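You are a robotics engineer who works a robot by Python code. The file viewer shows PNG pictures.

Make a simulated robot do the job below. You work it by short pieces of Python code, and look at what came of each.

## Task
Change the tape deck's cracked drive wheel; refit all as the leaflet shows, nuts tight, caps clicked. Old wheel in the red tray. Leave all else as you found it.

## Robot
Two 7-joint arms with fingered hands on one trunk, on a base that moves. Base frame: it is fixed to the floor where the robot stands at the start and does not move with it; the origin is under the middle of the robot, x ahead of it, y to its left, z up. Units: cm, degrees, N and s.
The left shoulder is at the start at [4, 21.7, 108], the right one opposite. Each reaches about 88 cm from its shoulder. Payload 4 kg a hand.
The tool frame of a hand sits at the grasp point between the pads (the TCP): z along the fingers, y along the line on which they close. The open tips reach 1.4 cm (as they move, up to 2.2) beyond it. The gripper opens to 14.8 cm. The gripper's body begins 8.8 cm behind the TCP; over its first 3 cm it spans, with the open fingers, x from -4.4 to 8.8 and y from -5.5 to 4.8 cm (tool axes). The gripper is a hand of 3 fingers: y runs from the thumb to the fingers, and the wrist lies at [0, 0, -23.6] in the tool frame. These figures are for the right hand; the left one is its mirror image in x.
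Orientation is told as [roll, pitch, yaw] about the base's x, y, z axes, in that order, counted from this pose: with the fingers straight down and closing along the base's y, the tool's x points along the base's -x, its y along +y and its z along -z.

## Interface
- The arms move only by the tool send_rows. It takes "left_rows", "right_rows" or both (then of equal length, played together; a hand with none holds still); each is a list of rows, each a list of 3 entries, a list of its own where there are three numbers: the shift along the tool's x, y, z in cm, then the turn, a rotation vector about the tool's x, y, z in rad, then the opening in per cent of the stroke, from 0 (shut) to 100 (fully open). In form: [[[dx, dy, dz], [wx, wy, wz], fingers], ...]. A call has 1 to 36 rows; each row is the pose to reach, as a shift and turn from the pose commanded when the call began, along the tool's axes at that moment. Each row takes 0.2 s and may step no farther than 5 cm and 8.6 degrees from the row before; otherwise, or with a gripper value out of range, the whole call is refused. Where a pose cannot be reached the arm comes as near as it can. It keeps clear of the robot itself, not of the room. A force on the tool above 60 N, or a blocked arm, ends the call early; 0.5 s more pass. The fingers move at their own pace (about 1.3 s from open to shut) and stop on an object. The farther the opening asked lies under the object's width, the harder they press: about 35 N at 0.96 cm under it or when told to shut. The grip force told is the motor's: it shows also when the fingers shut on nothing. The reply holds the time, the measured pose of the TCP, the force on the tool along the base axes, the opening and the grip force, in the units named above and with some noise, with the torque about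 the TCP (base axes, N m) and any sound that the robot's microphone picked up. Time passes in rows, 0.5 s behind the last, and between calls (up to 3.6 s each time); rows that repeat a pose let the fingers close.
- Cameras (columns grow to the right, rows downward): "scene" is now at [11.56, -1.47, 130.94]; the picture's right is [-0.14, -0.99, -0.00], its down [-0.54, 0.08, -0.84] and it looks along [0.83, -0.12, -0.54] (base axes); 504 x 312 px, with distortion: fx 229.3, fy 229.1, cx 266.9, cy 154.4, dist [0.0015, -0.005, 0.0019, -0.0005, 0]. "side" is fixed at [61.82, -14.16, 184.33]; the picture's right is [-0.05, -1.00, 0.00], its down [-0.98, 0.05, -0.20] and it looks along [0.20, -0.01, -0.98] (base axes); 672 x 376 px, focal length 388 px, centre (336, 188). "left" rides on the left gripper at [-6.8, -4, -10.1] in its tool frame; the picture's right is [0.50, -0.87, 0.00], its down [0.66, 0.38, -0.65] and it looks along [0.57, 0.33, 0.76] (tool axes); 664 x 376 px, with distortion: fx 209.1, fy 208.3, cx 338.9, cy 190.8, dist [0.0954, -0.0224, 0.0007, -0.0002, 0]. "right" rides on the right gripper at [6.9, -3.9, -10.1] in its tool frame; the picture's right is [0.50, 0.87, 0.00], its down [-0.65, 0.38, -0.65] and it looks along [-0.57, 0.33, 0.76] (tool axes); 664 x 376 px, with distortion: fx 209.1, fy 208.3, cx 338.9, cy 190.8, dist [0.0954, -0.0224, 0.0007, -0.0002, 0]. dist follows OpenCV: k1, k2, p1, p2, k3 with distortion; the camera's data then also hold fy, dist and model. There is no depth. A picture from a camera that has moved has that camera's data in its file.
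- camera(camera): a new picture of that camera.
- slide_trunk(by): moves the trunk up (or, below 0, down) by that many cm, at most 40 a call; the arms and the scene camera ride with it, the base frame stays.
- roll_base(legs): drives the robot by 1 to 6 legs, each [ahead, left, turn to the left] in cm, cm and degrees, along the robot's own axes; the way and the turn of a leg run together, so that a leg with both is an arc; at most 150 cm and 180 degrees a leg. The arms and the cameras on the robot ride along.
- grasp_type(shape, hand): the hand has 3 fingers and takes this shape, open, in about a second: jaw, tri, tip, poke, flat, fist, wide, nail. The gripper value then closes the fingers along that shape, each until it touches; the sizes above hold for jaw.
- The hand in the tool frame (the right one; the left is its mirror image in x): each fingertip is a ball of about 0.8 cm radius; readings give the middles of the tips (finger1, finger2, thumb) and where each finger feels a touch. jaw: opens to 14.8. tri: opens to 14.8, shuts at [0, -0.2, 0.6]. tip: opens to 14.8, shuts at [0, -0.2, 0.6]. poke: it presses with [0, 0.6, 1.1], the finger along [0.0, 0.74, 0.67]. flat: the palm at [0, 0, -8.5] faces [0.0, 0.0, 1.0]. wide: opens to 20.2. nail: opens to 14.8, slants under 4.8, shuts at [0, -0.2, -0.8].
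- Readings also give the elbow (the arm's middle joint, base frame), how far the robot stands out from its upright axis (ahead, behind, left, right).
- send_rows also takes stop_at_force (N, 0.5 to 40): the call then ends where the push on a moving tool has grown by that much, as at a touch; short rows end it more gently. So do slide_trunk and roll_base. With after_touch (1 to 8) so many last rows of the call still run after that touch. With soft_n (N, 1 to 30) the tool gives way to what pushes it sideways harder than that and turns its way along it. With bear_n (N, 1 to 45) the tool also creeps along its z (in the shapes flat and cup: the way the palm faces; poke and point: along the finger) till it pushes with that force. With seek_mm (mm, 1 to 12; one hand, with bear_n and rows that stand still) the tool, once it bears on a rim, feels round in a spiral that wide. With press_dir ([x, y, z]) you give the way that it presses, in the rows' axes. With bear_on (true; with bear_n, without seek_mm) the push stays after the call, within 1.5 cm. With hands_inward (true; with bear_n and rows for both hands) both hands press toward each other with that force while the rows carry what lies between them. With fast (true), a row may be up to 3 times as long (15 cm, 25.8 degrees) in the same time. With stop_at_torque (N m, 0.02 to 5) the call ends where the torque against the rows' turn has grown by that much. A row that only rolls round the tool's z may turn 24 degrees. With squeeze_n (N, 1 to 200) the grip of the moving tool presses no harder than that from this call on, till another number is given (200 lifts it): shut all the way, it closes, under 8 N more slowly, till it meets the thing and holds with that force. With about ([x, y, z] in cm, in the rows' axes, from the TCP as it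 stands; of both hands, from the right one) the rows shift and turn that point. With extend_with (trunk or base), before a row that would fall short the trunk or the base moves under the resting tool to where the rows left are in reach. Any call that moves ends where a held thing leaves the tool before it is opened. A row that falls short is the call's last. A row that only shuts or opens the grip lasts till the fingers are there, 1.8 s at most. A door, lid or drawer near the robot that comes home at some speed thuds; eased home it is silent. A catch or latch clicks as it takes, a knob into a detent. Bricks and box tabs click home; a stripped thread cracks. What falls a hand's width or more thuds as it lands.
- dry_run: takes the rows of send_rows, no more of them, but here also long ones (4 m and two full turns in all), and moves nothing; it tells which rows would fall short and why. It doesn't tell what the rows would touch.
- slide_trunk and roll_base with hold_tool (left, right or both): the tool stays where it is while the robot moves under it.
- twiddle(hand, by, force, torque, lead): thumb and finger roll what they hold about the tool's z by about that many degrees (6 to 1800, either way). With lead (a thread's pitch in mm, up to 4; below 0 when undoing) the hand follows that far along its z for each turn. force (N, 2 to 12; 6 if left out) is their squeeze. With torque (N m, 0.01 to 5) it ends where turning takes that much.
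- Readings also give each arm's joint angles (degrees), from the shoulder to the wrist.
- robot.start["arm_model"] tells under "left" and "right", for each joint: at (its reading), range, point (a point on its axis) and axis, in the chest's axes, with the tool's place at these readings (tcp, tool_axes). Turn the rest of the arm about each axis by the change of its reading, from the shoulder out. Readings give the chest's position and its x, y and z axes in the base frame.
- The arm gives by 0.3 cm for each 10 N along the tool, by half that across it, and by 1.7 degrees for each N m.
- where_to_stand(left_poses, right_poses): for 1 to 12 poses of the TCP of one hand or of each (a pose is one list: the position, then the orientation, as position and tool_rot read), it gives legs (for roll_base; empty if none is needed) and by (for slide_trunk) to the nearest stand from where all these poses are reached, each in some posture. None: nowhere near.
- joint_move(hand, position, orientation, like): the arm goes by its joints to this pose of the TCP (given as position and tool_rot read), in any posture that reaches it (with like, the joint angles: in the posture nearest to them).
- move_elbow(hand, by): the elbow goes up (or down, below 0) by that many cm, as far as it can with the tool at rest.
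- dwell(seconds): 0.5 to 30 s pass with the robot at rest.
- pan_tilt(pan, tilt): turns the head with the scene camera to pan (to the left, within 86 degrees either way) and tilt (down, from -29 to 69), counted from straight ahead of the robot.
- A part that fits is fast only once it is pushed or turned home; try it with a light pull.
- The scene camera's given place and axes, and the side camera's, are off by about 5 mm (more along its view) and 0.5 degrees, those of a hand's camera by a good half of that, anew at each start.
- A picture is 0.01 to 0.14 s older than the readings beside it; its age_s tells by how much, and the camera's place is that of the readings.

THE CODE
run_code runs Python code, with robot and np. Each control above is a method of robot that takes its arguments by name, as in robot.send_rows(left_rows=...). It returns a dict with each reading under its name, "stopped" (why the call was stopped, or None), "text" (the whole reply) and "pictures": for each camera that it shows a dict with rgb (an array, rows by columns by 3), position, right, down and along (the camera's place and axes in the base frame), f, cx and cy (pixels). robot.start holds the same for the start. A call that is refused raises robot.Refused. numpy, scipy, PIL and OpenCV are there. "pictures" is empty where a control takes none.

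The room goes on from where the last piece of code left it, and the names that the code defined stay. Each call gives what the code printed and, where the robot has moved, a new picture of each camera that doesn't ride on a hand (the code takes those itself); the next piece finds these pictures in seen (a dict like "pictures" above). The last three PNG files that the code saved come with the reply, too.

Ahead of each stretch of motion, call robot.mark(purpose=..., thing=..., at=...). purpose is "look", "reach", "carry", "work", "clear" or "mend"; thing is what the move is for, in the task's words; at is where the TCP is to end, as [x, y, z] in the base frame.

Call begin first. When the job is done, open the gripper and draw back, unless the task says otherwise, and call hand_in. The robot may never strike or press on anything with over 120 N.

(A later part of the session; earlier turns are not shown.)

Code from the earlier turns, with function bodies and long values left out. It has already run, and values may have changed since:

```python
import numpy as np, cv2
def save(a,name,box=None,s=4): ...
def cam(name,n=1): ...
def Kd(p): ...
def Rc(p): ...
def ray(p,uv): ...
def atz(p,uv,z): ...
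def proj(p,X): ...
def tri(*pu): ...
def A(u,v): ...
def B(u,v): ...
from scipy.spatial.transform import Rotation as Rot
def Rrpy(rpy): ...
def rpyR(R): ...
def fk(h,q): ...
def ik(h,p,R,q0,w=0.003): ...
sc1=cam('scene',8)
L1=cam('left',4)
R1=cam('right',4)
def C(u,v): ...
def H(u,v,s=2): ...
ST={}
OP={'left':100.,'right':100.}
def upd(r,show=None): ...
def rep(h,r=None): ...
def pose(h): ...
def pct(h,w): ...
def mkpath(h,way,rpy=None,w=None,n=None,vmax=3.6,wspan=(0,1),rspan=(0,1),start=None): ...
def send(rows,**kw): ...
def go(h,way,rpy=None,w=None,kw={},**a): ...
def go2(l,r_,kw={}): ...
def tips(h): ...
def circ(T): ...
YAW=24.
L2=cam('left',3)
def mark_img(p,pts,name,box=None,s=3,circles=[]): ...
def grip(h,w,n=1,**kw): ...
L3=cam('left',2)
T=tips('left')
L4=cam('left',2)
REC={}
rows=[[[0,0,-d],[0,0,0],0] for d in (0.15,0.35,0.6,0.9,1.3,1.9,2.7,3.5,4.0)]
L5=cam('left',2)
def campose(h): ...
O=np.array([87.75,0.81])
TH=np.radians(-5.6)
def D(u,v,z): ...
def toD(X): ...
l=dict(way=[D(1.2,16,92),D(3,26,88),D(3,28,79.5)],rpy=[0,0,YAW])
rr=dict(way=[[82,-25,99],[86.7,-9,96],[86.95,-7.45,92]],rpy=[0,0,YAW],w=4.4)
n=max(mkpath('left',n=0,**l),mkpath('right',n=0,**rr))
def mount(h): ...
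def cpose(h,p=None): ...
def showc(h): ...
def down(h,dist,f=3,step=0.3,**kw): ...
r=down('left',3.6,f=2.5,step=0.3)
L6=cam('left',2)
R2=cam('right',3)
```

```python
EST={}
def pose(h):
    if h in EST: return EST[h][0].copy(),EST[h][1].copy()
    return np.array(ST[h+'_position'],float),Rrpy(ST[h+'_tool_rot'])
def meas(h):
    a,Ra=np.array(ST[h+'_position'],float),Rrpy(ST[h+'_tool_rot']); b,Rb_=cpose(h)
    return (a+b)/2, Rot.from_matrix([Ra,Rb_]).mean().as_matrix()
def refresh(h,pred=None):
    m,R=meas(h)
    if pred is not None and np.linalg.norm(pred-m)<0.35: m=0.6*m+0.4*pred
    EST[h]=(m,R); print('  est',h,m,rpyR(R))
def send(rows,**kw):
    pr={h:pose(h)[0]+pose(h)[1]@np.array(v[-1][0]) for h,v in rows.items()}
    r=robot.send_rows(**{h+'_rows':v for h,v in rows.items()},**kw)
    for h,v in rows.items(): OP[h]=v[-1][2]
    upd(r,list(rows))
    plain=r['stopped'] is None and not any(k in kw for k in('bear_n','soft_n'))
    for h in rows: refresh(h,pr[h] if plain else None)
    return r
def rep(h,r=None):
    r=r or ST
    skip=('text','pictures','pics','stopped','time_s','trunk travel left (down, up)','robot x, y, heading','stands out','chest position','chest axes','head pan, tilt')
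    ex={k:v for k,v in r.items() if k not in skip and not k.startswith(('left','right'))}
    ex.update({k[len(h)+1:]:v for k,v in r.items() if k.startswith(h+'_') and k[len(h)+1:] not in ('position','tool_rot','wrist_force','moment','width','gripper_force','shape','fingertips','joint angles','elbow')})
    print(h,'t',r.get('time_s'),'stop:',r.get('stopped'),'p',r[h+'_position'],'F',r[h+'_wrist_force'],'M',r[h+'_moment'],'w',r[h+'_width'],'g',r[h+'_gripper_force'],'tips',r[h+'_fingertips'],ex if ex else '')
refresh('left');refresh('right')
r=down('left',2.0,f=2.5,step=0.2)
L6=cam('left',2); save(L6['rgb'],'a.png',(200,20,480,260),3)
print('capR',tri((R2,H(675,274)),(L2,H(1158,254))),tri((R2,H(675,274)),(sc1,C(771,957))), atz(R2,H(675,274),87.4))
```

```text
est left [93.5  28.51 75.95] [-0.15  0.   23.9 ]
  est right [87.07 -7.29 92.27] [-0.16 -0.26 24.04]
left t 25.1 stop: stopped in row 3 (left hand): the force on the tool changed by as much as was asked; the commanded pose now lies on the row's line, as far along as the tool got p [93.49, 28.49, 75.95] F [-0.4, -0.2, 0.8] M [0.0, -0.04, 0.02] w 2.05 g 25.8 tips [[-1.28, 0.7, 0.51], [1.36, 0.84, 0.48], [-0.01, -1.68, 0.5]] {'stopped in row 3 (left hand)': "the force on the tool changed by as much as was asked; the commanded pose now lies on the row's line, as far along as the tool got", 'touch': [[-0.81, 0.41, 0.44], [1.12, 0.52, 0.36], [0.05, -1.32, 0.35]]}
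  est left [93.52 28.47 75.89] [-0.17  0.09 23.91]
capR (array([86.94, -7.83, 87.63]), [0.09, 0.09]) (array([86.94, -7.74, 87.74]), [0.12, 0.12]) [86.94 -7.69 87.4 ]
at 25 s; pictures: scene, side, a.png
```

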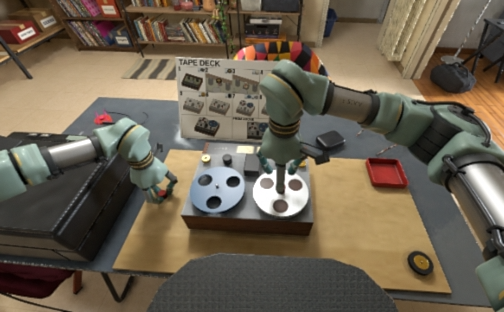

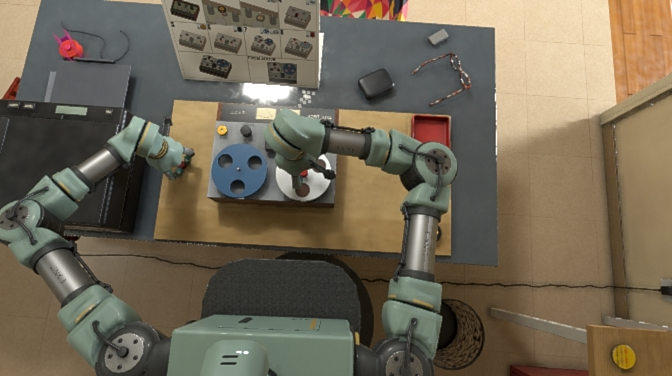

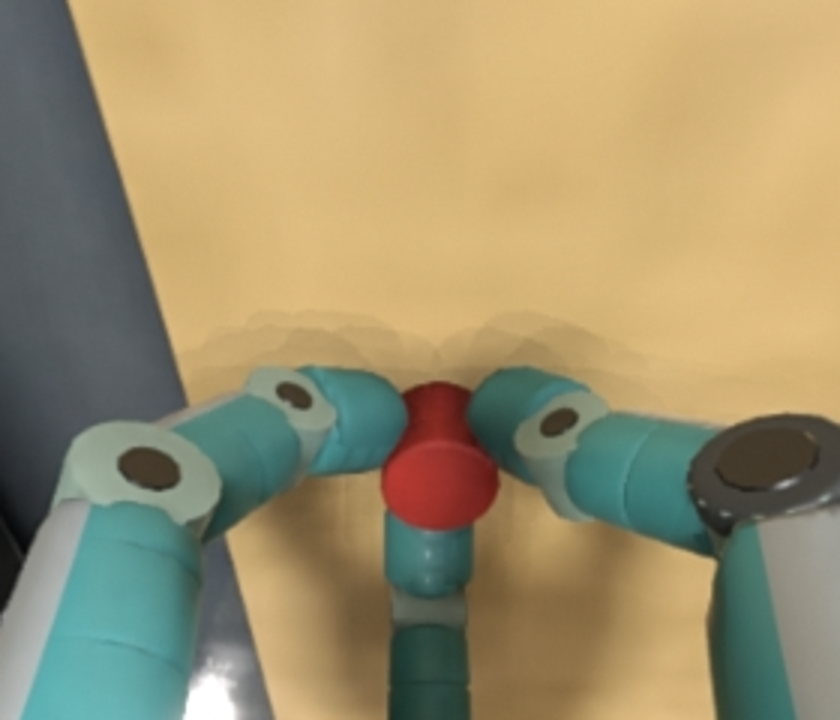

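```python
REC['capL']['store']=pose('left')[0]
robot.mark(purpose='clear',thing='left red cap',at=list(D(1,25,93)))
r=grip('left',4.2)
L7=cam('left',2); save(L7['rgb'],'a.png',(200,20,480,260),3)
robot.mark(purpose='reach',thing='right red cap',at=[86.95,-7.6,87.3])
p=pose('left')[0]
r=go2(dict(way=[p+[0,0,5],D(1,25,93)],rpy=[0,0,YAW]),dict(way=[[86.95,-7.6,90],[86.95,-7.6,87.3]],rpy=[0,0,YAW]))
R3=cam('right',2)
r=grip('right',0,squeeze_n=20)
T=tips('right'); print(T,circ(T))
REC['capR']=dict(p=pose('right')[0],c=circ(T)[0])
R4=cam('right',2); mark_img(R4,list(T),'b.png',(230,60,450,260),4)
```

```text
left t 26.4 stop: None p [93.48, 28.5, 75.97] F [0.0, -0.1, 0.0] M [0.0, 0.01, 0.0] w 4.32 g 0.0 tips [[-2.57, 1.4, 0.49], [2.53, 1.33, 0.59], [0.0, -2.99, 0.59]] {'mean force': [0.13, 0.17, 0.39]}
  est left [93.51 28.48 75.9 ] [-0.18  0.01 23.92]
left t 28.3 stop: None p [91.36, 25.71, 93.09] F [-0.5, 0.5, 0.1] M [0.0, 0.04, 0.05] w 4.32 g 0.1 tips [[-2.57, 1.4, 0.49], [2.53, 1.33, 0.59], [-0.03, -2.93, 0.58]] 
right t 28.3 stop: None p [86.92, -7.61, 87.23] F [0.1, 0.9, 0.0] M [-0.03, 0.02, 0.02] w 4.47 g 0.0 tips [[2.5, 1.53, 0.49], [-2.5, 1.6, 0.58], [0.03, -3.01, 0.59]] 
  est left [91.25 25.66 93.05] [-0.14 -0.01 23.92]
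  est right [86.93 -7.65 87.28] [-0.14 -0.21 23.96]
right t 30.7 stop: None p [86.89, -7.67, 87.21] F [-0.1, -0.9, -3.3] M [-0.03, 0.04, 0.01] w 2.04 g 20.5 tips [[1.33, 0.73, 0.47], [-1.26, 0.94, 0.44], [-0.02, -1.8, 0.52]] {'mean force': [-0.2, -0.15, -0.2], 'touch': [[1.03, 0.48, 0.47], [-1.02, 0.56, 0.43], [0.03, -1.33, 0.37]]}
  est right [86.92 -7.68 87.26] [-0.18 -0.11 23.98]
[[85.41 -7.55 86.79]
 [87.69 -6.31 86.82]
 [87.67 -9.32 86.75]] (array([87.03, -7.81]), np.float64(1.6391880273411434))
at 31 s; pictures: scene, side, a.png, b.png
```

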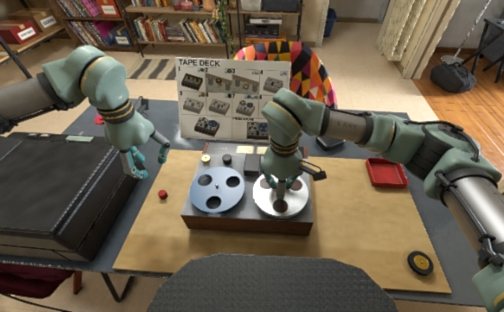

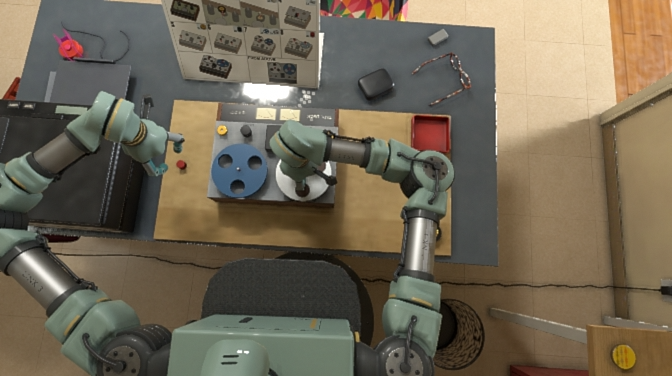

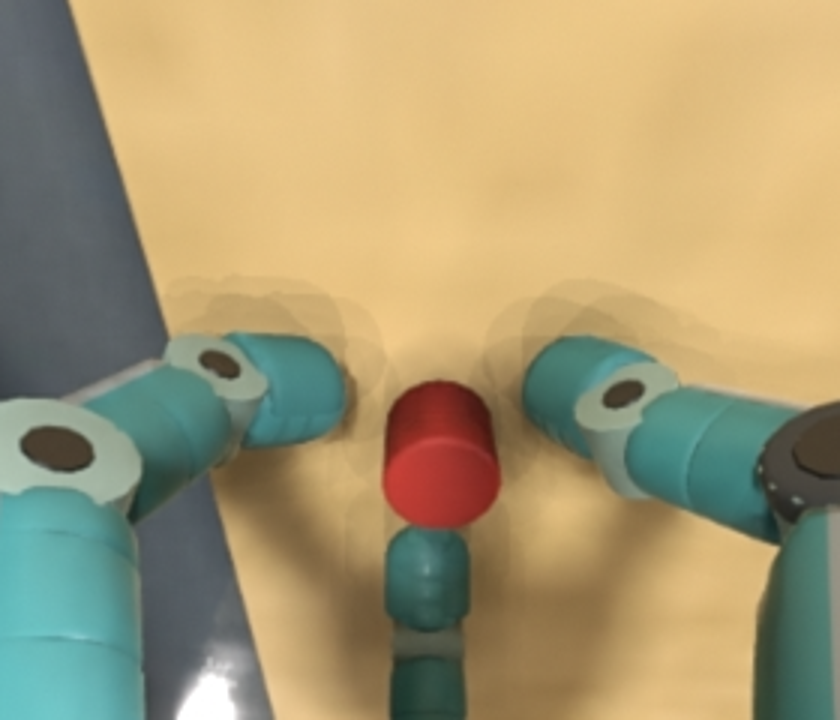

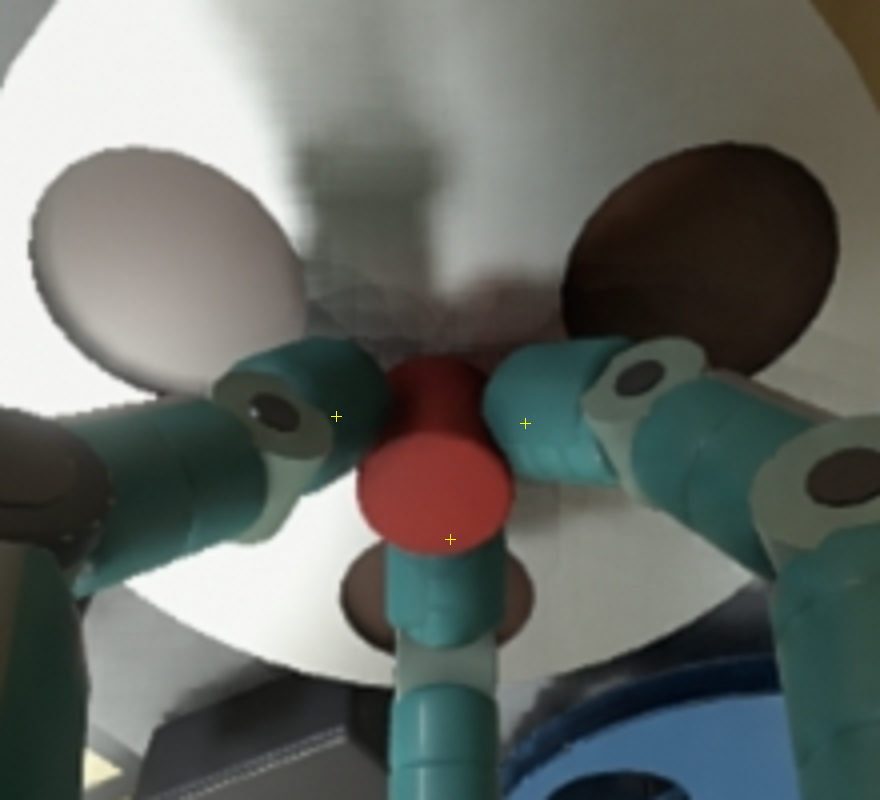

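```python
O=np.array([87.77,0.66]); TH=np.radians(-5.5)
def up(h,ds,**kw):
    p,R=pose(h); return send({h:[[list(R.T@np.array([0,0,d])),[0,0,0],OP[h]] for d in ds]},**kw)
def shape(h,s):
    r=robot.grasp_type(shape=s,hand=h); upd(r,h); OP[h]=100.; return r
robot.mark(purpose='work',thing='right red cap',at=[86.92,-7.68,91.3])
r=up('right',(0.15,0.35,0.6,0.9,1.3,1.9,2.7,3.5,4.0),stop_at_force=25,squeeze_n=25)
R5=cam('right',2); save(R5['rgb'],'a.png',(200,20,480,260),3)
if r['stopped'] is None:
    robot.mark(purpose='reach',thing='blue reel',at=[88.56,9.07,85.5])
    shape('left','wide')
    robot.mark(purpose='carry',thing='right red cap',at=list(D(4,-26,75.9)))
    r=go2(dict(way=[[89.5,16,93],[88.56,9.07,90.5]],rpy=[0,0,YAW],w=16.4),dict(way=[D(1,-16,92),D(4,-24.5,88),D(4,-26,77)],rpy=[0,0,YAW]))
    r=down('right',1.8,f=2.5,step=0.2)
    L8=cam('left',3); mark_img(L8,list(tips('left')),'b.png',None,2)
    print(tips('left'))
```

```text
right t 33.7 stop: None p [86.73, -7.49, 91.5] F [-0.5, 0.4, -0.4] M [0.03, -0.03, -0.02] w 2.06 g 24.6 tips [[1.33, 0.73, 0.47], [-1.26, 0.94, 0.44], [-0.03, -1.74, 0.48]] {'heard': 'pop', 'touch': [[1.03, 0.52, 0.33], [-0.9, 0.56, 0.38], [0.06, -1.3, 0.41]]}
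  est right [86.88 -7.61 91.36] [ 0.1   0.22 23.96]
left t 34.6 stop: None p [91.38, 25.71, 93.08] F [0.3, -0.8, -0.3] M [0.02, 0.01, 0.0] w 17.0 g 0.0 tips [[-9.44, 5.33, -1.01], [9.4, 5.42, -1.06], [-0.01, -10.45, -0.75]] 
left t 38.5 stop: None p [88.62, 9.05, 90.49] F [1.2, 0.5, 0.5] M [-0.01, 0.03, 0.04] w 16.1 g 0.1 tips [[-7.82, 4.58, 0.2], [7.83, 4.48, 0.16], [0.03, -9.04, 0.18]] 
right t 38.5 stop: None p [89.27, -25.79, 77.01] F [-0.1, 0.1, -0.4] M [0.01, -0.01, -0.01] w 2.1 g 25.2 tips [[1.33, 0.73, 0.47], [-1.3, 0.78, 0.54], [-0.03, -1.74, 0.48]] {'touch': [[1.04, 0.51, 0.45], [-1.06, 0.46, 0.45], [0.03, -1.3, 0.38]]}
  est left [88.57  9.05 90.46] [-0.    0.08 23.89]
  est right [ 89.26 -25.69  76.99] [ 0.01 -0.26 24.08]
right t 40.7 stop: stopped in row 9 (right hand): the force on the tool changed by as much as was asked; the commanded pose now lies on the row's line, as far along as the tool got p [89.37, -25.6, 75.78] F [-0.6, 0.0, 0.6] M [-0.01, 0.02, 0.03] w 2.11 g 25.1 tips [[1.33, 0.73, 0.47], [-1.3, 0.78, 0.54], [-0.03, -1.74, 0.48]] {'stopped in row 9 (right hand)': "the force on the tool changed by as much as was asked; the commanded pose now lies on the row's line, as far along as the tool got", 'touch': [[1.04, 0.5, 0.42], [-1.0, 0.48, 0.45], [-0.08, -1.35, 0.43]]}
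  est right [ 89.36 -25.56  75.81] [ 0.08 -0.15 24.07]
[[93.86 16.4  90.25]
 [79.59  9.98 90.31]
 [92.2   0.77 90.28]]
at 41 s; pictures: scene, side, a.png, b.png
```

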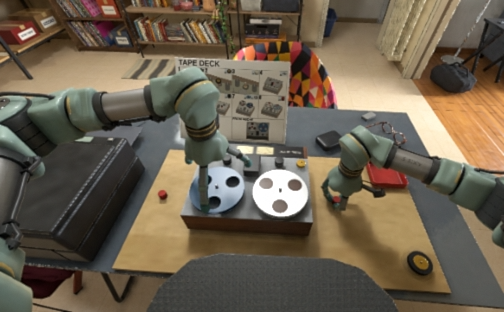

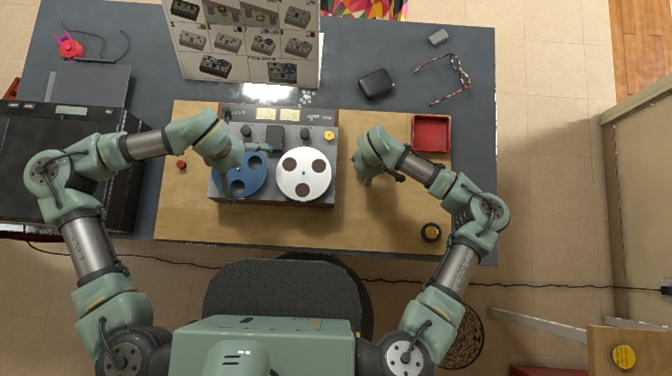

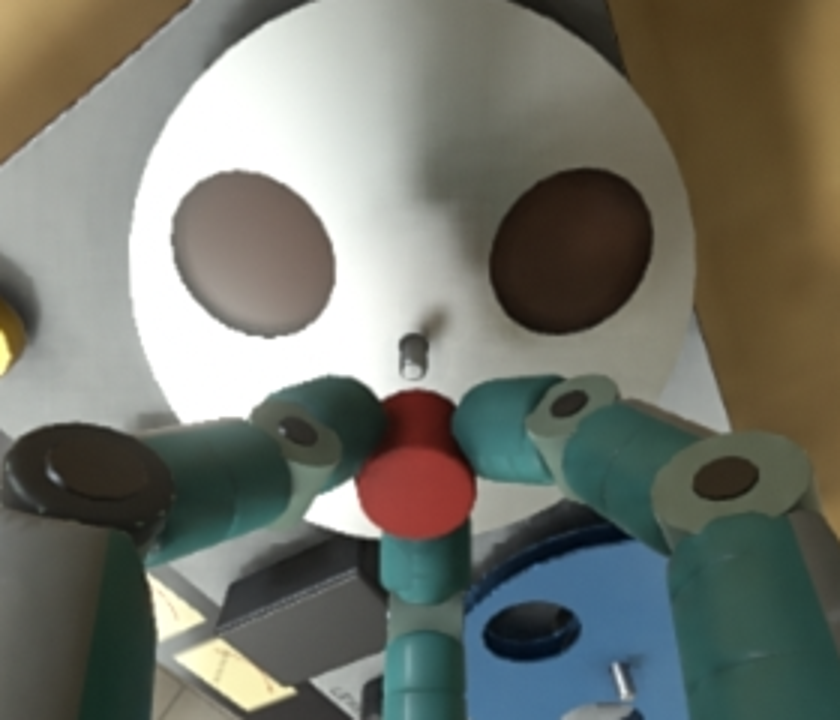

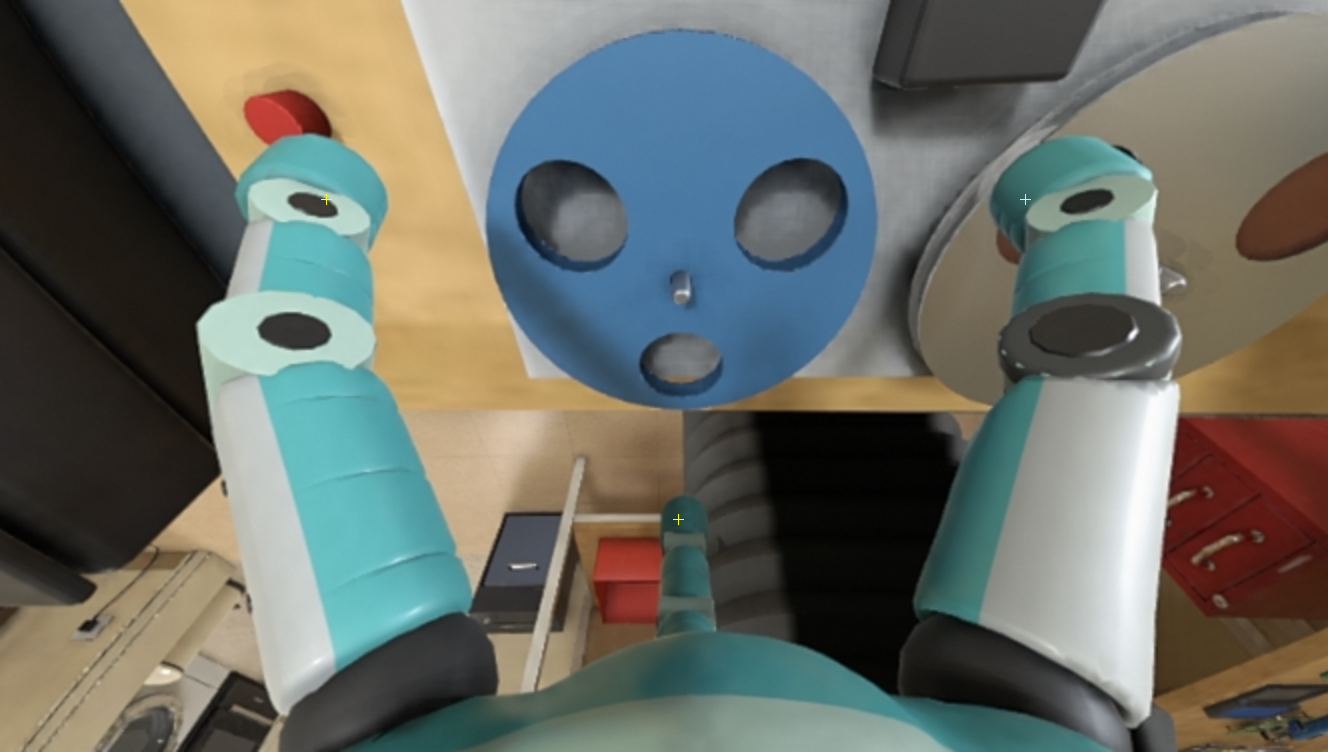

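```python
REC['capR']['store']=pose('right')[0]
for n,a in [('blk top near-left',[(L2,H(884,54)),(L8,H(902,88)),(sc1,C(517,850))]),('blk top near-right',[(L2,H(1036,45)),(L8,H(1067,79)),(sc1,C(616,852))]),('plateFL',[(L1,H(557,193)),(L8,H(529,377))]),('hole',[(L1,H(629,86)),(L8,H(681,364))])]:
    X,e=tri(*a); print(n,X,e,toD(X))
print(toD(atz(L8,H(875,79),82.7)))
save(L8['rgb'],'a.png',(420,0,560,200),6)
save(R5['rgb'],'b.png',(260,170,420,290),6)
save(R1['rgb'],'c.png',(520,230,640,320),8)
```

```text
blk top near-left [93.9   2.1  85.82] [0.06, 0.05, 0.09] [5.96 2.02]
blk top near-right [93.52 -2.   86.1 ] [0.08, 0.06, 0.04] [ 5.98 -2.1 ]
plateFL [82.27 17.89 82.65] [0.08, 0.08] [-7.13 16.62]
hole [84.14  9.32 84.98] [0.04, 0.04] [-4.44  8.27]
[5.85 1.73]
at 41 s; pictures: a.png, b.png, c.png
```

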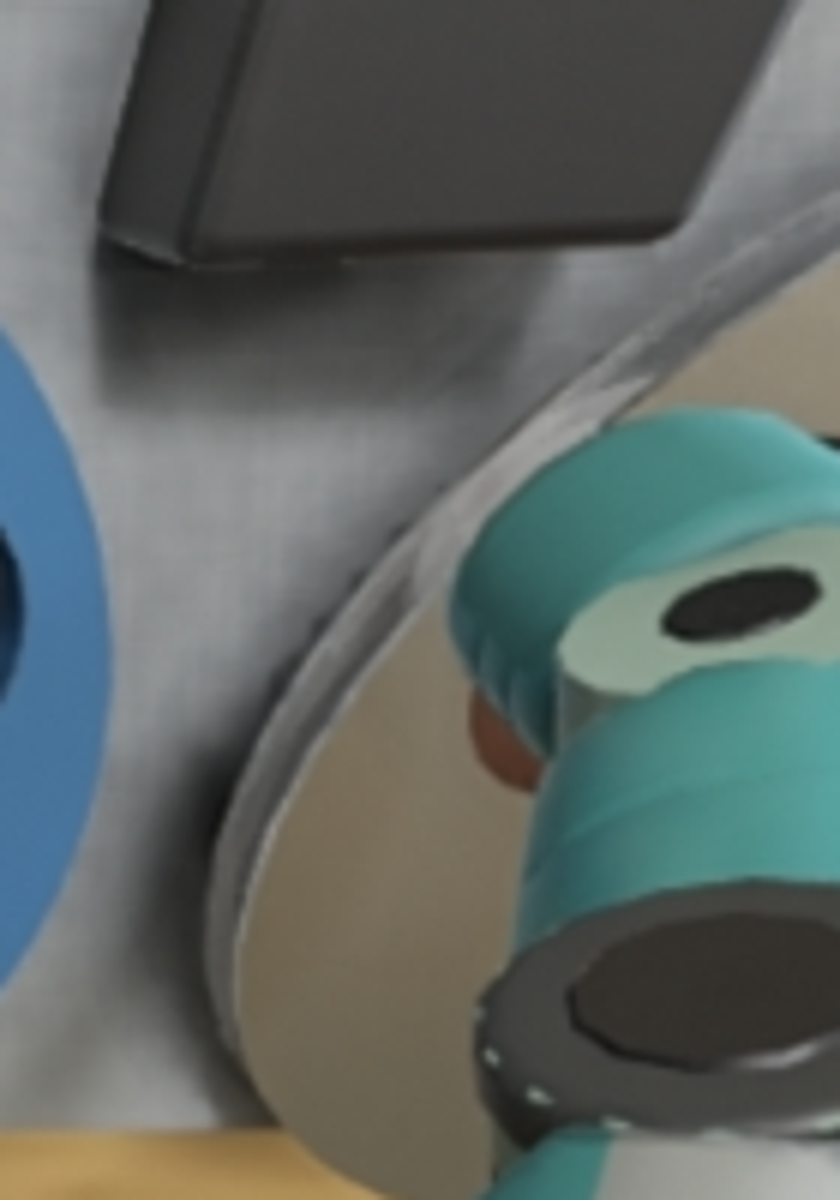

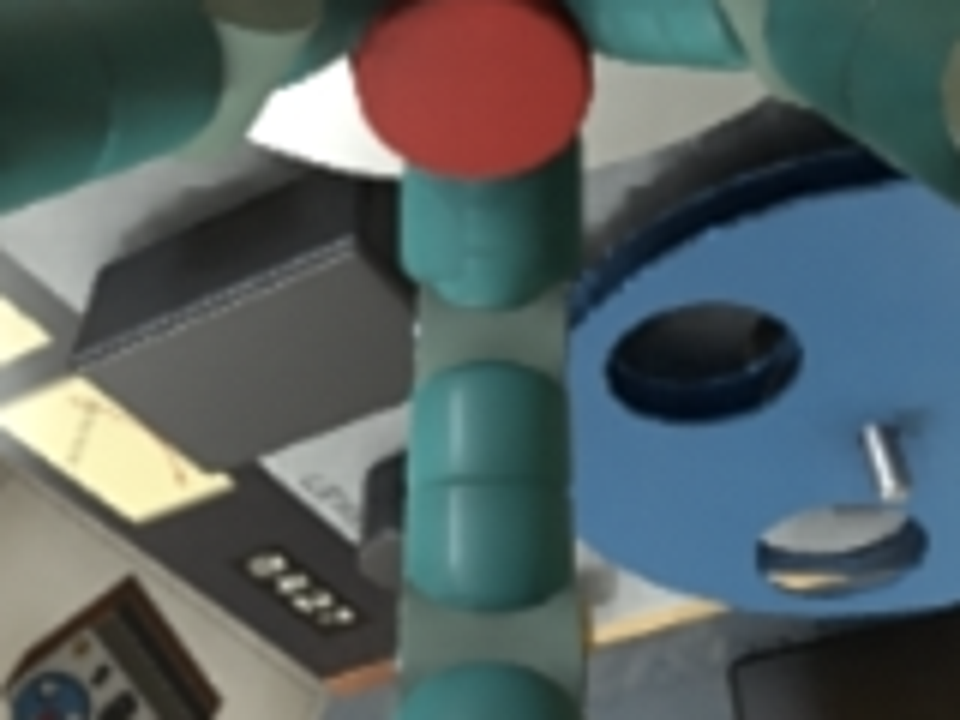

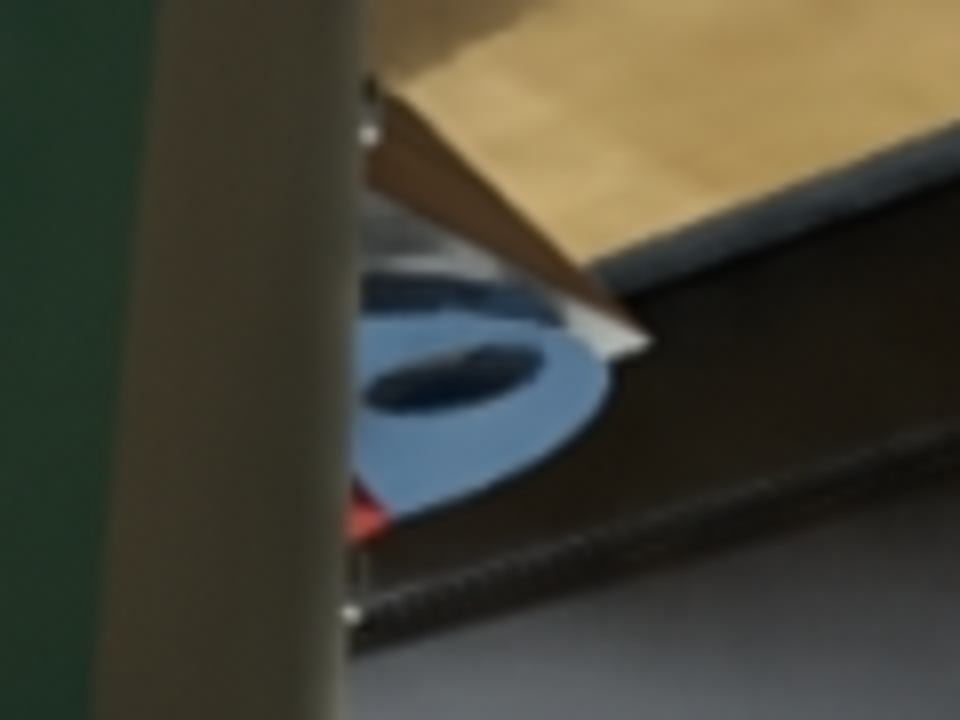

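```python
robot.mark(purpose='clear',thing='right red cap',at=list(D(2,-24,92)))
r=grip('right',4.2)
R6=cam('right',2)
p=pose('right')[0]
r=go('right',[p+[0,0,5],D(2,-25,92)],[0,0,YAW])
YL=20.
robot.mark(purpose='reach',thing='blue reel',at=[88.56,9.07,85.15])
r=go('left',[[88.56,9.07,85.15]],[0,0,YL],w=16.0,rspan=(0,0.6),kw=dict(stop_at_force=4))
L9=cam('left',2); mark_img(L9,list(tips('left')),'a.png',None,2)
if r['stopped'] is None:
    r=grip('left',0,squeeze_n=12)
    T=tips('left'); print(T,circ(T))
    REC['reelL']=dict(p=pose('left')[0],c=circ(T)[0],tips=ST['left_fingertips'])
    L10=cam('left',2); mark_img(L10,list(T),'b.png',None,2)
```

```text
right t 41.9 stop: None p [89.35, -25.62, 75.75] F [1.3, -0.1, 0.2] M [0.0, -0.03, 0.01] w 4.04 g 0.0 tips [[2.38, 1.39, 0.59], [-2.49, 1.39, 0.55], [0.02, -2.78, 0.55]] {'mean force': [-0.08, -0.14, 0.48]}
  est right [ 89.35 -25.57  75.79] [ 0.06 -0.23 24.06]
right t 43.8 stop: None p [87.34, -24.26, 91.96] F [0.1, 0.1, 0.3] M [0.01, 0.03, 0.01] w 4.07 g 0.0 tips [[2.39, 1.46, 0.63], [-2.49, 1.39, 0.55], [0.05, -2.87, 0.58]] 
  est right [ 87.35 -24.35  91.99] [-0.   -0.29 24.06]
left t 46.3 stop: None p [88.71, 9.04, 85.18] F [0.4, 0.6, -0.8] M [0.01, 0.0, -0.01] w 16.04 g 0.0 tips [[-7.61, 4.38, 0.32], [7.63, 4.43, 0.27], [-0.01, -8.86, 0.35]] 
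  est left [88.55  9.06 85.15] [-0.04 -0.25 20.07]
left t 47.7 stop: None p [88.7, 9.07, 85.22] F [0.6, 0.9, 0.6] M [-0.03, -0.03, 0.01] w 14.22 g 11.9 tips [[-6.68, 3.97, 0.58], [6.73, 3.79, 0.58], [0.0, -7.77, 0.61]] {'mean force': [-0.06, 0.41, 0.29], 'touch': [[-6.33, 3.58, 0.13], [6.26, 3.58, 0.08], [0.07, -7.2, -0.06]]}
  est left [88.54  9.08 85.17] [-0.13 -0.26 20.13]
[[93.45 15.11 84.61]
 [80.92 10.32 84.55]
 [91.21  1.78 84.58]] (array([88.57,  9.08]), np.float64(7.754941982498343))
at 48 s; pictures: scene, side, a.png, b.png
```

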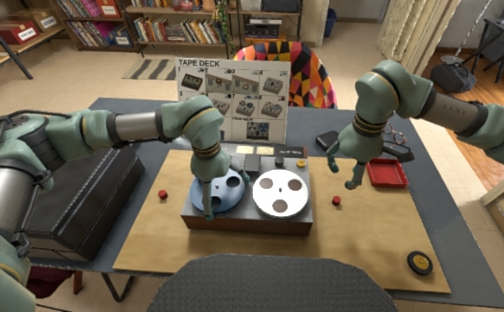

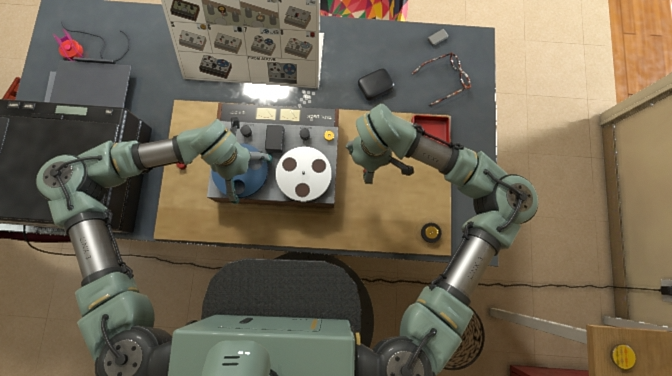

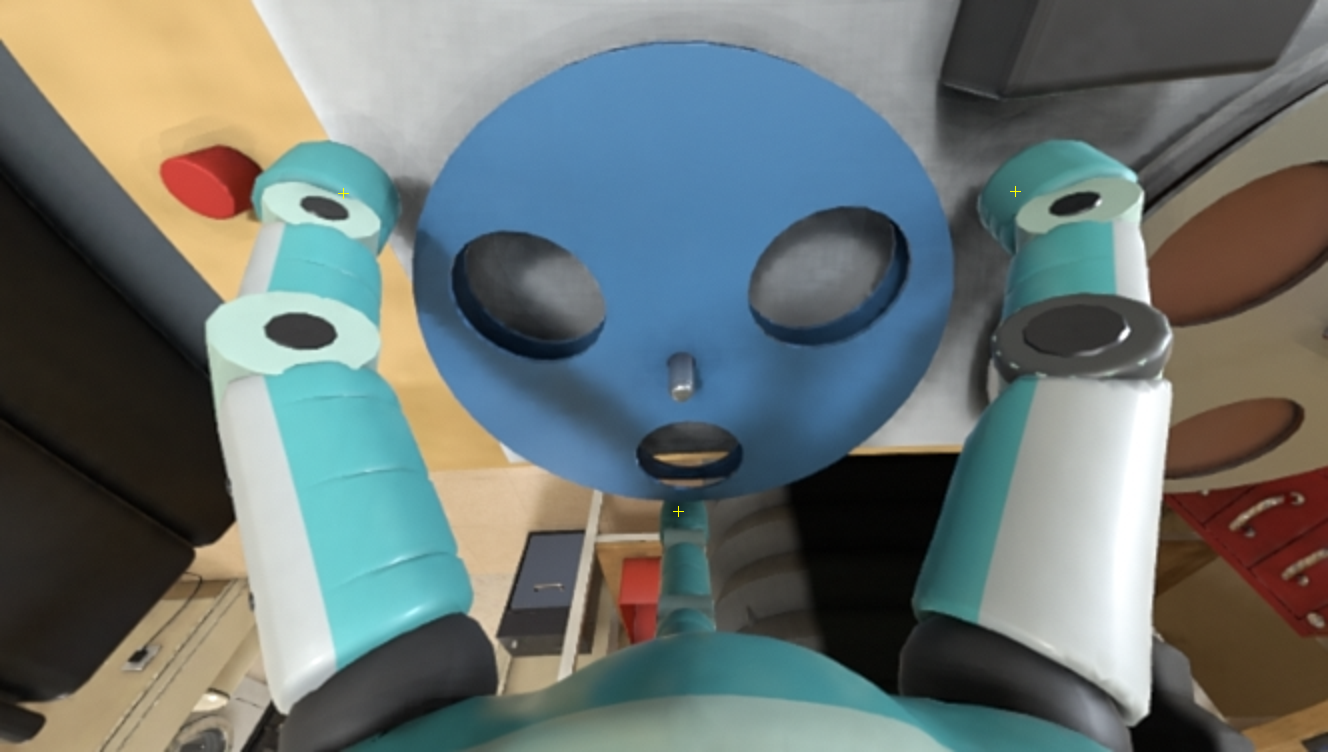

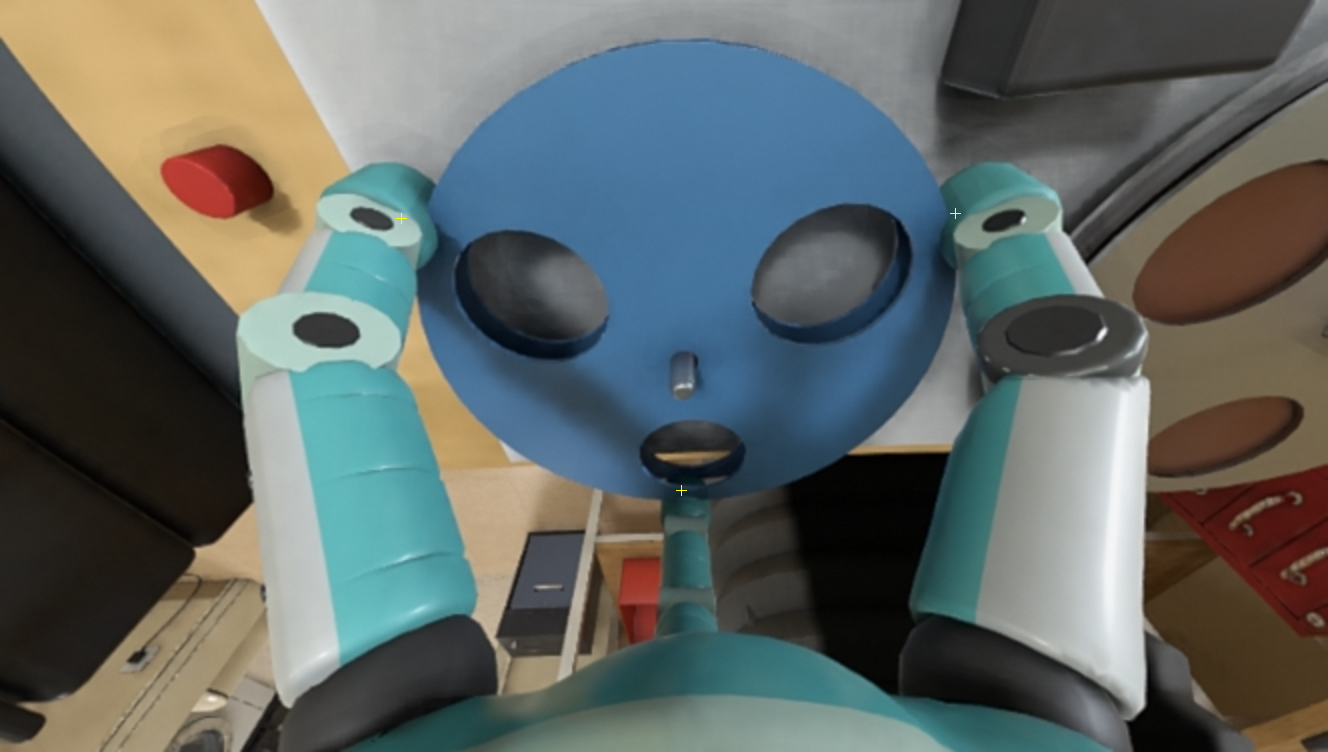

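```python
robot.mark(purpose='carry',thing='blue reel',at=list(D(-10,27,75.4)))
r=up('left',(0.2,0.5,1.0,1.5,2.0,2.5,3.2,4.0,4.7,5.2),stop_at_force=10)
L11=cam('left',2); save(L11['rgb'],'a.png',None,2)
```

```text
left t 50.6 stop: None p [88.61, 9.02, 90.33] F [1.3, -0.1, -0.8] M [0.02, -0.02, -0.04] w 14.03 g 11.5 tips [[-6.8, 3.78, 0.65], [6.74, 3.9, 0.56], [0.0, -7.77, 0.61]] {'touch': [[-6.31, 3.62, 0.01], [6.28, 3.55, 0.13], [0.13, -7.18, -0.22]]}
  est left [88.55  9.07 90.33] [-0.  -0.3 20.1]
at 51 s; pictures: scene, side, a.png
```

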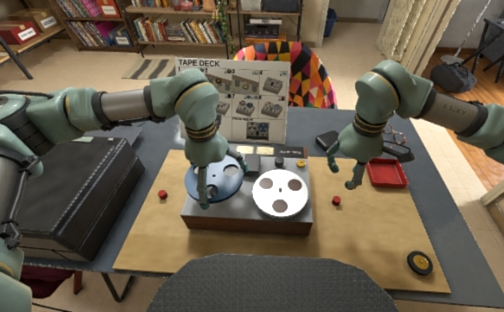

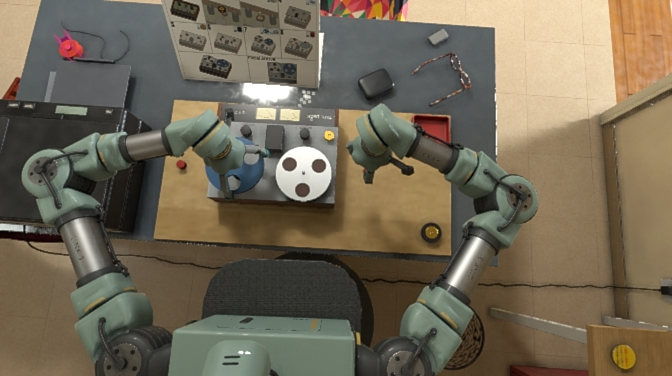

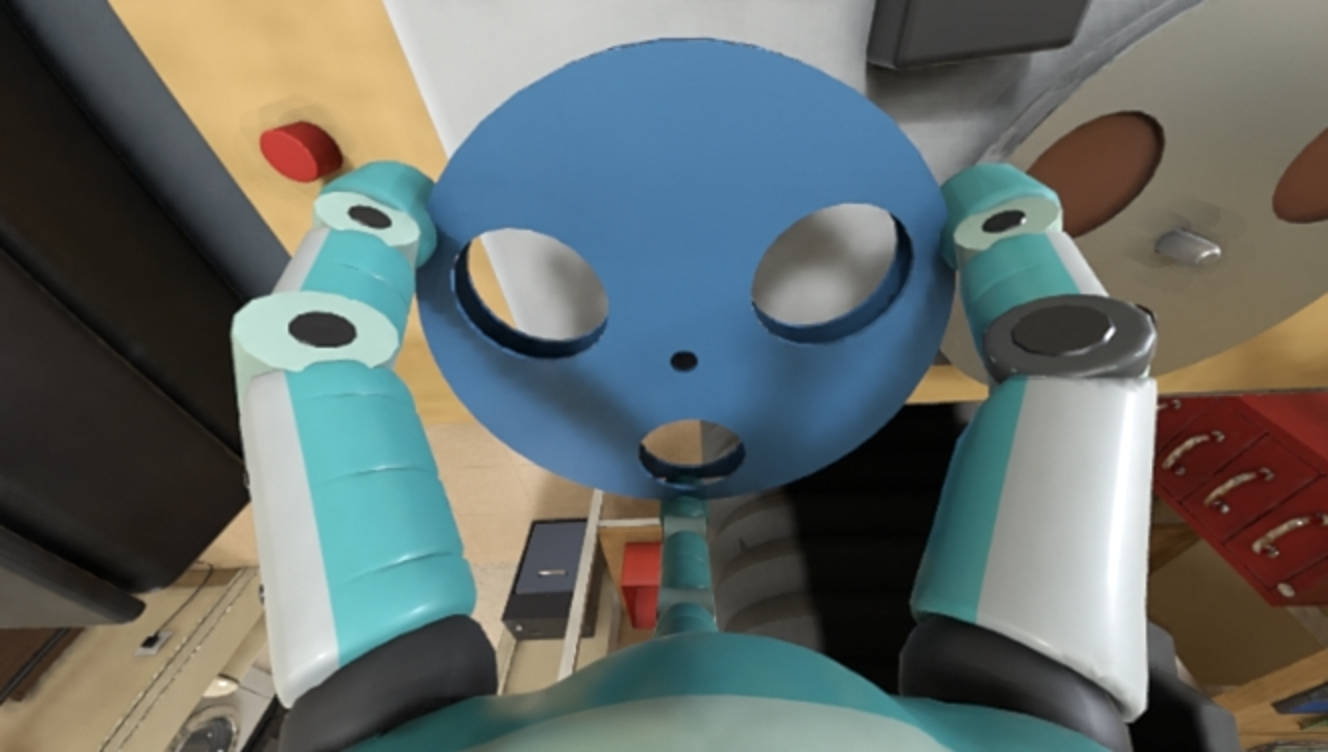

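```python
YR=34.
robot.mark(purpose='reach',thing='white reel',at=[86.98,-7.78,85.15])
shape('right','wide')
robot.mark(purpose='carry',thing='blue reel',at=list(D(-10.5,28,75.3)))
r=go2(dict(way=[D(-6,20,90.5),D(-10.2,27.5,87),D(-10.5,28,77)],rpy=[0,0,YL]),dict(way=[[87,-13,92],[86.98,-7.78,89.5]],rpy=[0,0,YR],w=16.0))
r=down('left',2.4,f=2.5,step=0.25)
L12=cam('left',2); save(L12['rgb'],'a.png',None,2)
R7=cam('right',2); save(R7['rgb'],'b.png',None,2)
```

```text
right t 51.5 stop: None p [87.38, -24.27, 91.94] F [-0.2, -0.4, 0.1] M [0.03, 0.01, -0.01] w 16.84 g 0.0 tips [[9.35, 5.4, -0.95], [-9.26, 5.39, -1.1], [-0.03, -10.44, -0.78]] 
left t 55.7 stop: None p [79.97, 29.47, 77.08] F [0.2, -0.7, -0.6] M [0.01, 0.0, -0.01] w 13.99 g 11.9 tips [[-6.71, 3.72, 0.59], [6.78, 3.77, 0.55], [0.07, -7.79, 0.6]] {'touch': [[-6.3, 3.5, 0.05], [6.27, 3.52, 0.19], [0.07, -7.2, -0.21]]}
right t 55.7 stop: None p [86.88, -7.68, 89.32] F [0.2, -0.2, -0.2] M [0.01, 0.0, -0.01] w 15.99 g 0.1 tips [[7.6, 4.43, 0.16], [-7.61, 4.39, 0.3], [0.09, -8.83, 0.26]] 
  est left [79.95 29.5  77.08] [ 0.07  0.15 20.12]
  est right [86.95 -7.72 89.42] [-0.1   0.19 33.9 ]
left t 58.0 stop: stopped in row 9 (left hand): the force on the tool changed by as much as was asked; the commanded pose now lies on the row's line, as far along as the tool got p [80.0, 29.36, 75.49] F [0.3, 0.1, 0.2] M [-0.06, -0.07, 0.03] w 13.98 g 12.0 tips [[-6.71, 3.72, 0.59], [6.78, 3.77, 0.55], [0.07, -7.79, 0.6]] {'stopped in row 9 (left hand)': "the force on the tool changed by as much as was asked; the commanded pose now lies on the row's line, as far along as the tool got", 'touch': [[-6.18, 3.61, 0.22], [6.41, 3.49, 0.13], [0.11, -7.2, -0.05]]}
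  est left [79.95 29.42 75.49] [-0.06  0.18 20.19]
at 58 s; pictures: scene, side, a.png, b.png
```

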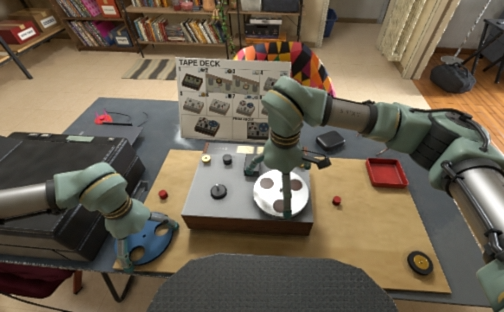

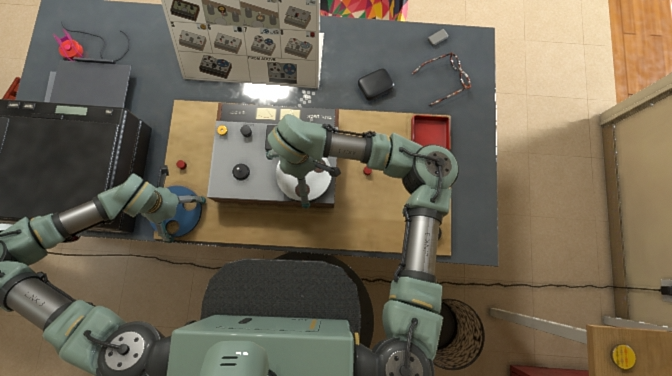

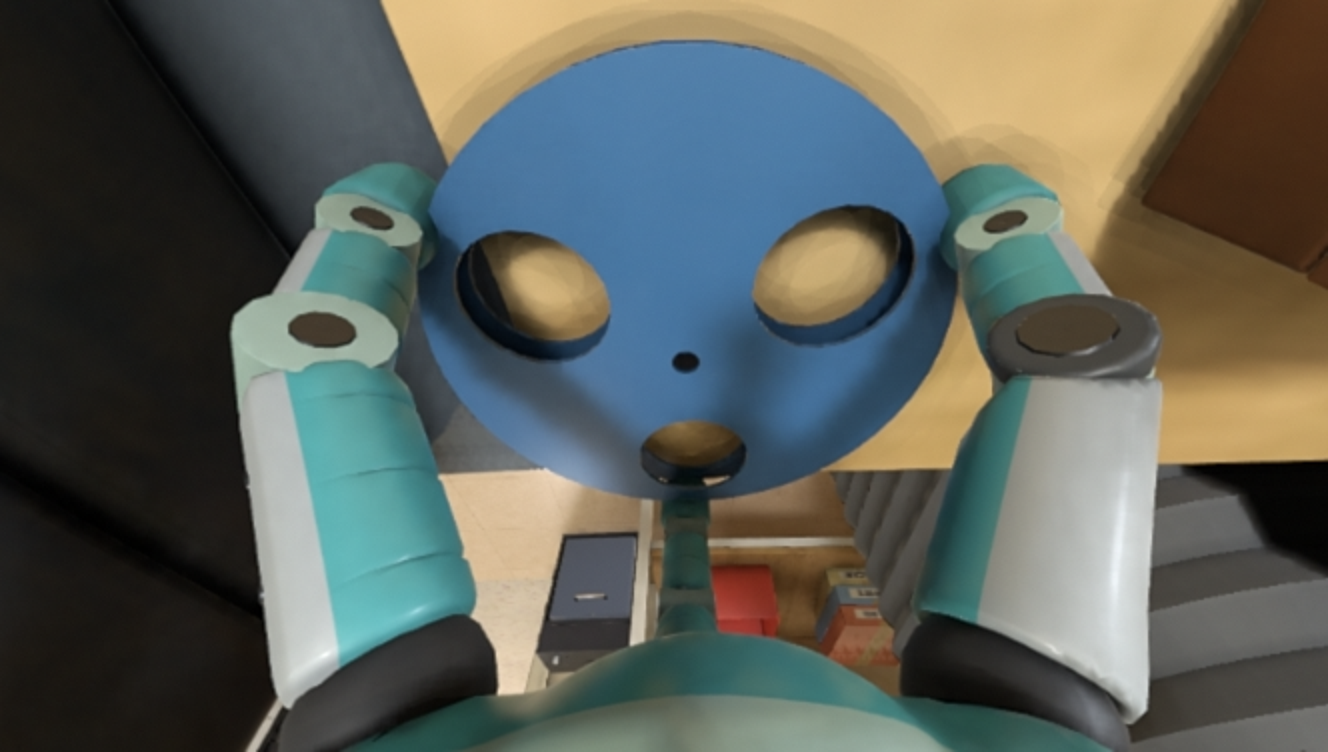

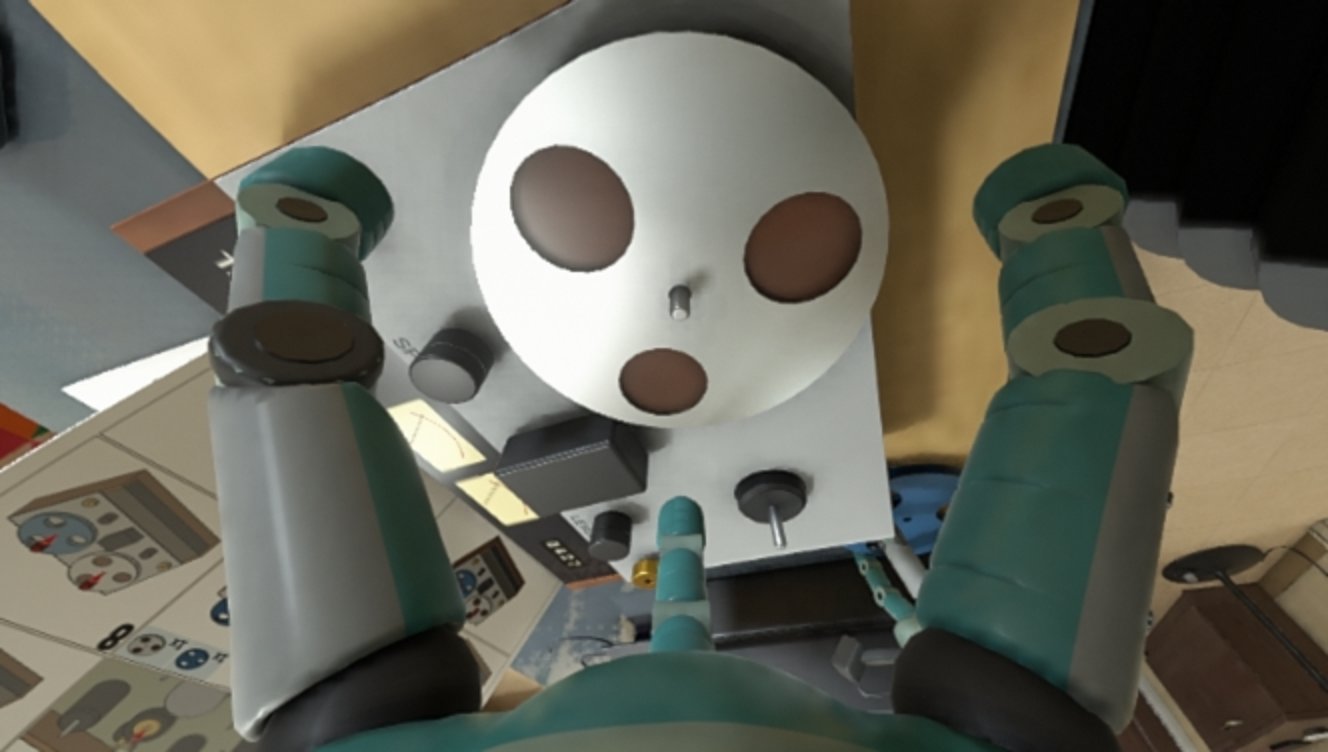

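```python
REC['reelL']['store']=pose('left')[0]
robot.mark(purpose='clear',thing='blue reel',at=list(D(0,26,92)))
r=grip('left',15.9)
L13=cam('left',2)
p=pose('left')[0]
r=go('left',[p+[0,0,6],p+[0.5,-0.3,11],D(2,25,92.5)],[0,0,YAW])
robot.mark(purpose='reach',thing='white reel',at=[86.98,-7.76,85.15])
r=go('right',[[86.98,-7.76,85.15]],[0,0,YR],kw=dict(stop_at_force=4))
if r['stopped'] is None:
    r=grip('right',0,squeeze_n=14)
    T=tips('right'); print(T,circ(T))
    REC['reelR']=dict(p=pose('right')[0],c=circ(T)[0],tips=ST['right_fingertips'])
    R8=cam('right',2); save(R8['rgb'],'a.png',None,2)
    robot.mark(purpose='carry',thing='white reel',at=list(D(-8,-29,75.4)))
    r=up('right',(0.2,0.5,1.0,1.5,2.0,2.5,3.2,4.0,4.7,5.2),stop_at_force=10)
    R9=cam('right',2); save(R9['rgb'],'b.png',None,2)
```

```text
left t 59.5 stop: None p [80.0, 29.35, 75.51] F [-0.5, 0.5, 0.3] M [0.01, 0.01, -0.02] w 15.97 g 0.1 tips [[-7.48, 4.42, 0.19], [7.6, 4.32, 0.3], [0.04, -8.66, 0.22]] {'mean force': [-0.16, 0.01, -0.13]}
  est left [79.95 29.42 75.5 ] [ 0.04  0.17 20.17]
left t 61.9 stop: None p [92.26, 25.6, 92.58] F [-0.9, -0.4, 0.2] M [0.01, 0.0, 0.0] w 15.96 g 0.0 tips [[-7.48, 4.42, 0.19], [7.6, 4.32, 0.3], [0.04, -8.66, 0.22]] 
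  est left [92.21 25.48 92.52] [-0.13  0.15 23.93]
right t 64.1 stop: None p [86.86, -7.82, 85.23] F [0.5, 0.2, 0.3] M [-0.03, -0.02, 0.06] w 16.0 g 0.0 tips [[7.6, 4.43, 0.16], [-7.61, 4.39, 0.3], [0.09, -8.83, 0.26]] 
  est right [86.92 -7.77 85.18] [-0.07  0.23 33.85]
right t 65.5 stop: None p [86.85, -7.8, 85.28] F [-0.1, 0.4, 1.7] M [-0.06, 0.01, -0.04] w 14.23 g 14.6 tips [[6.63, 3.81, 0.68], [-6.65, 3.9, 0.57], [-0.02, -7.95, 0.7]] {'mean force': [0.08, 0.12, 0.23], 'touch': [[6.2, 3.44, 0.38], [-6.34, 3.64, 0.15], [-0.08, -7.26, -0.08]]}
  est right [86.87 -7.77 85.25] [-0.13  0.2  33.84]
[[ 79.24  -8.3   84.58]
 [ 90.22  -0.83  84.65]
 [ 91.32 -14.37  84.57]] (array([87. , -7.9]), np.float64(7.770167411897885))
right t 68.3 stop: None p [87.11, -7.74, 90.39] F [0.4, -1.6, -2.4] M [0.02, 0.0, 0.01] w 14.23 g 13.5 tips [[6.58, 3.8, 0.7], [-6.65, 3.9, 0.57], [-0.02, -7.95, 0.7]] {'touch': [[6.13, 3.61, 0.33], [-6.29, 3.47, 0.24], [-0.11, -7.33, 0.01]]}
  est right [87.03 -7.77 90.44] [-0.12  0.26 33.79]
at 68 s; pictures: scene, side, a.png, b.png
```

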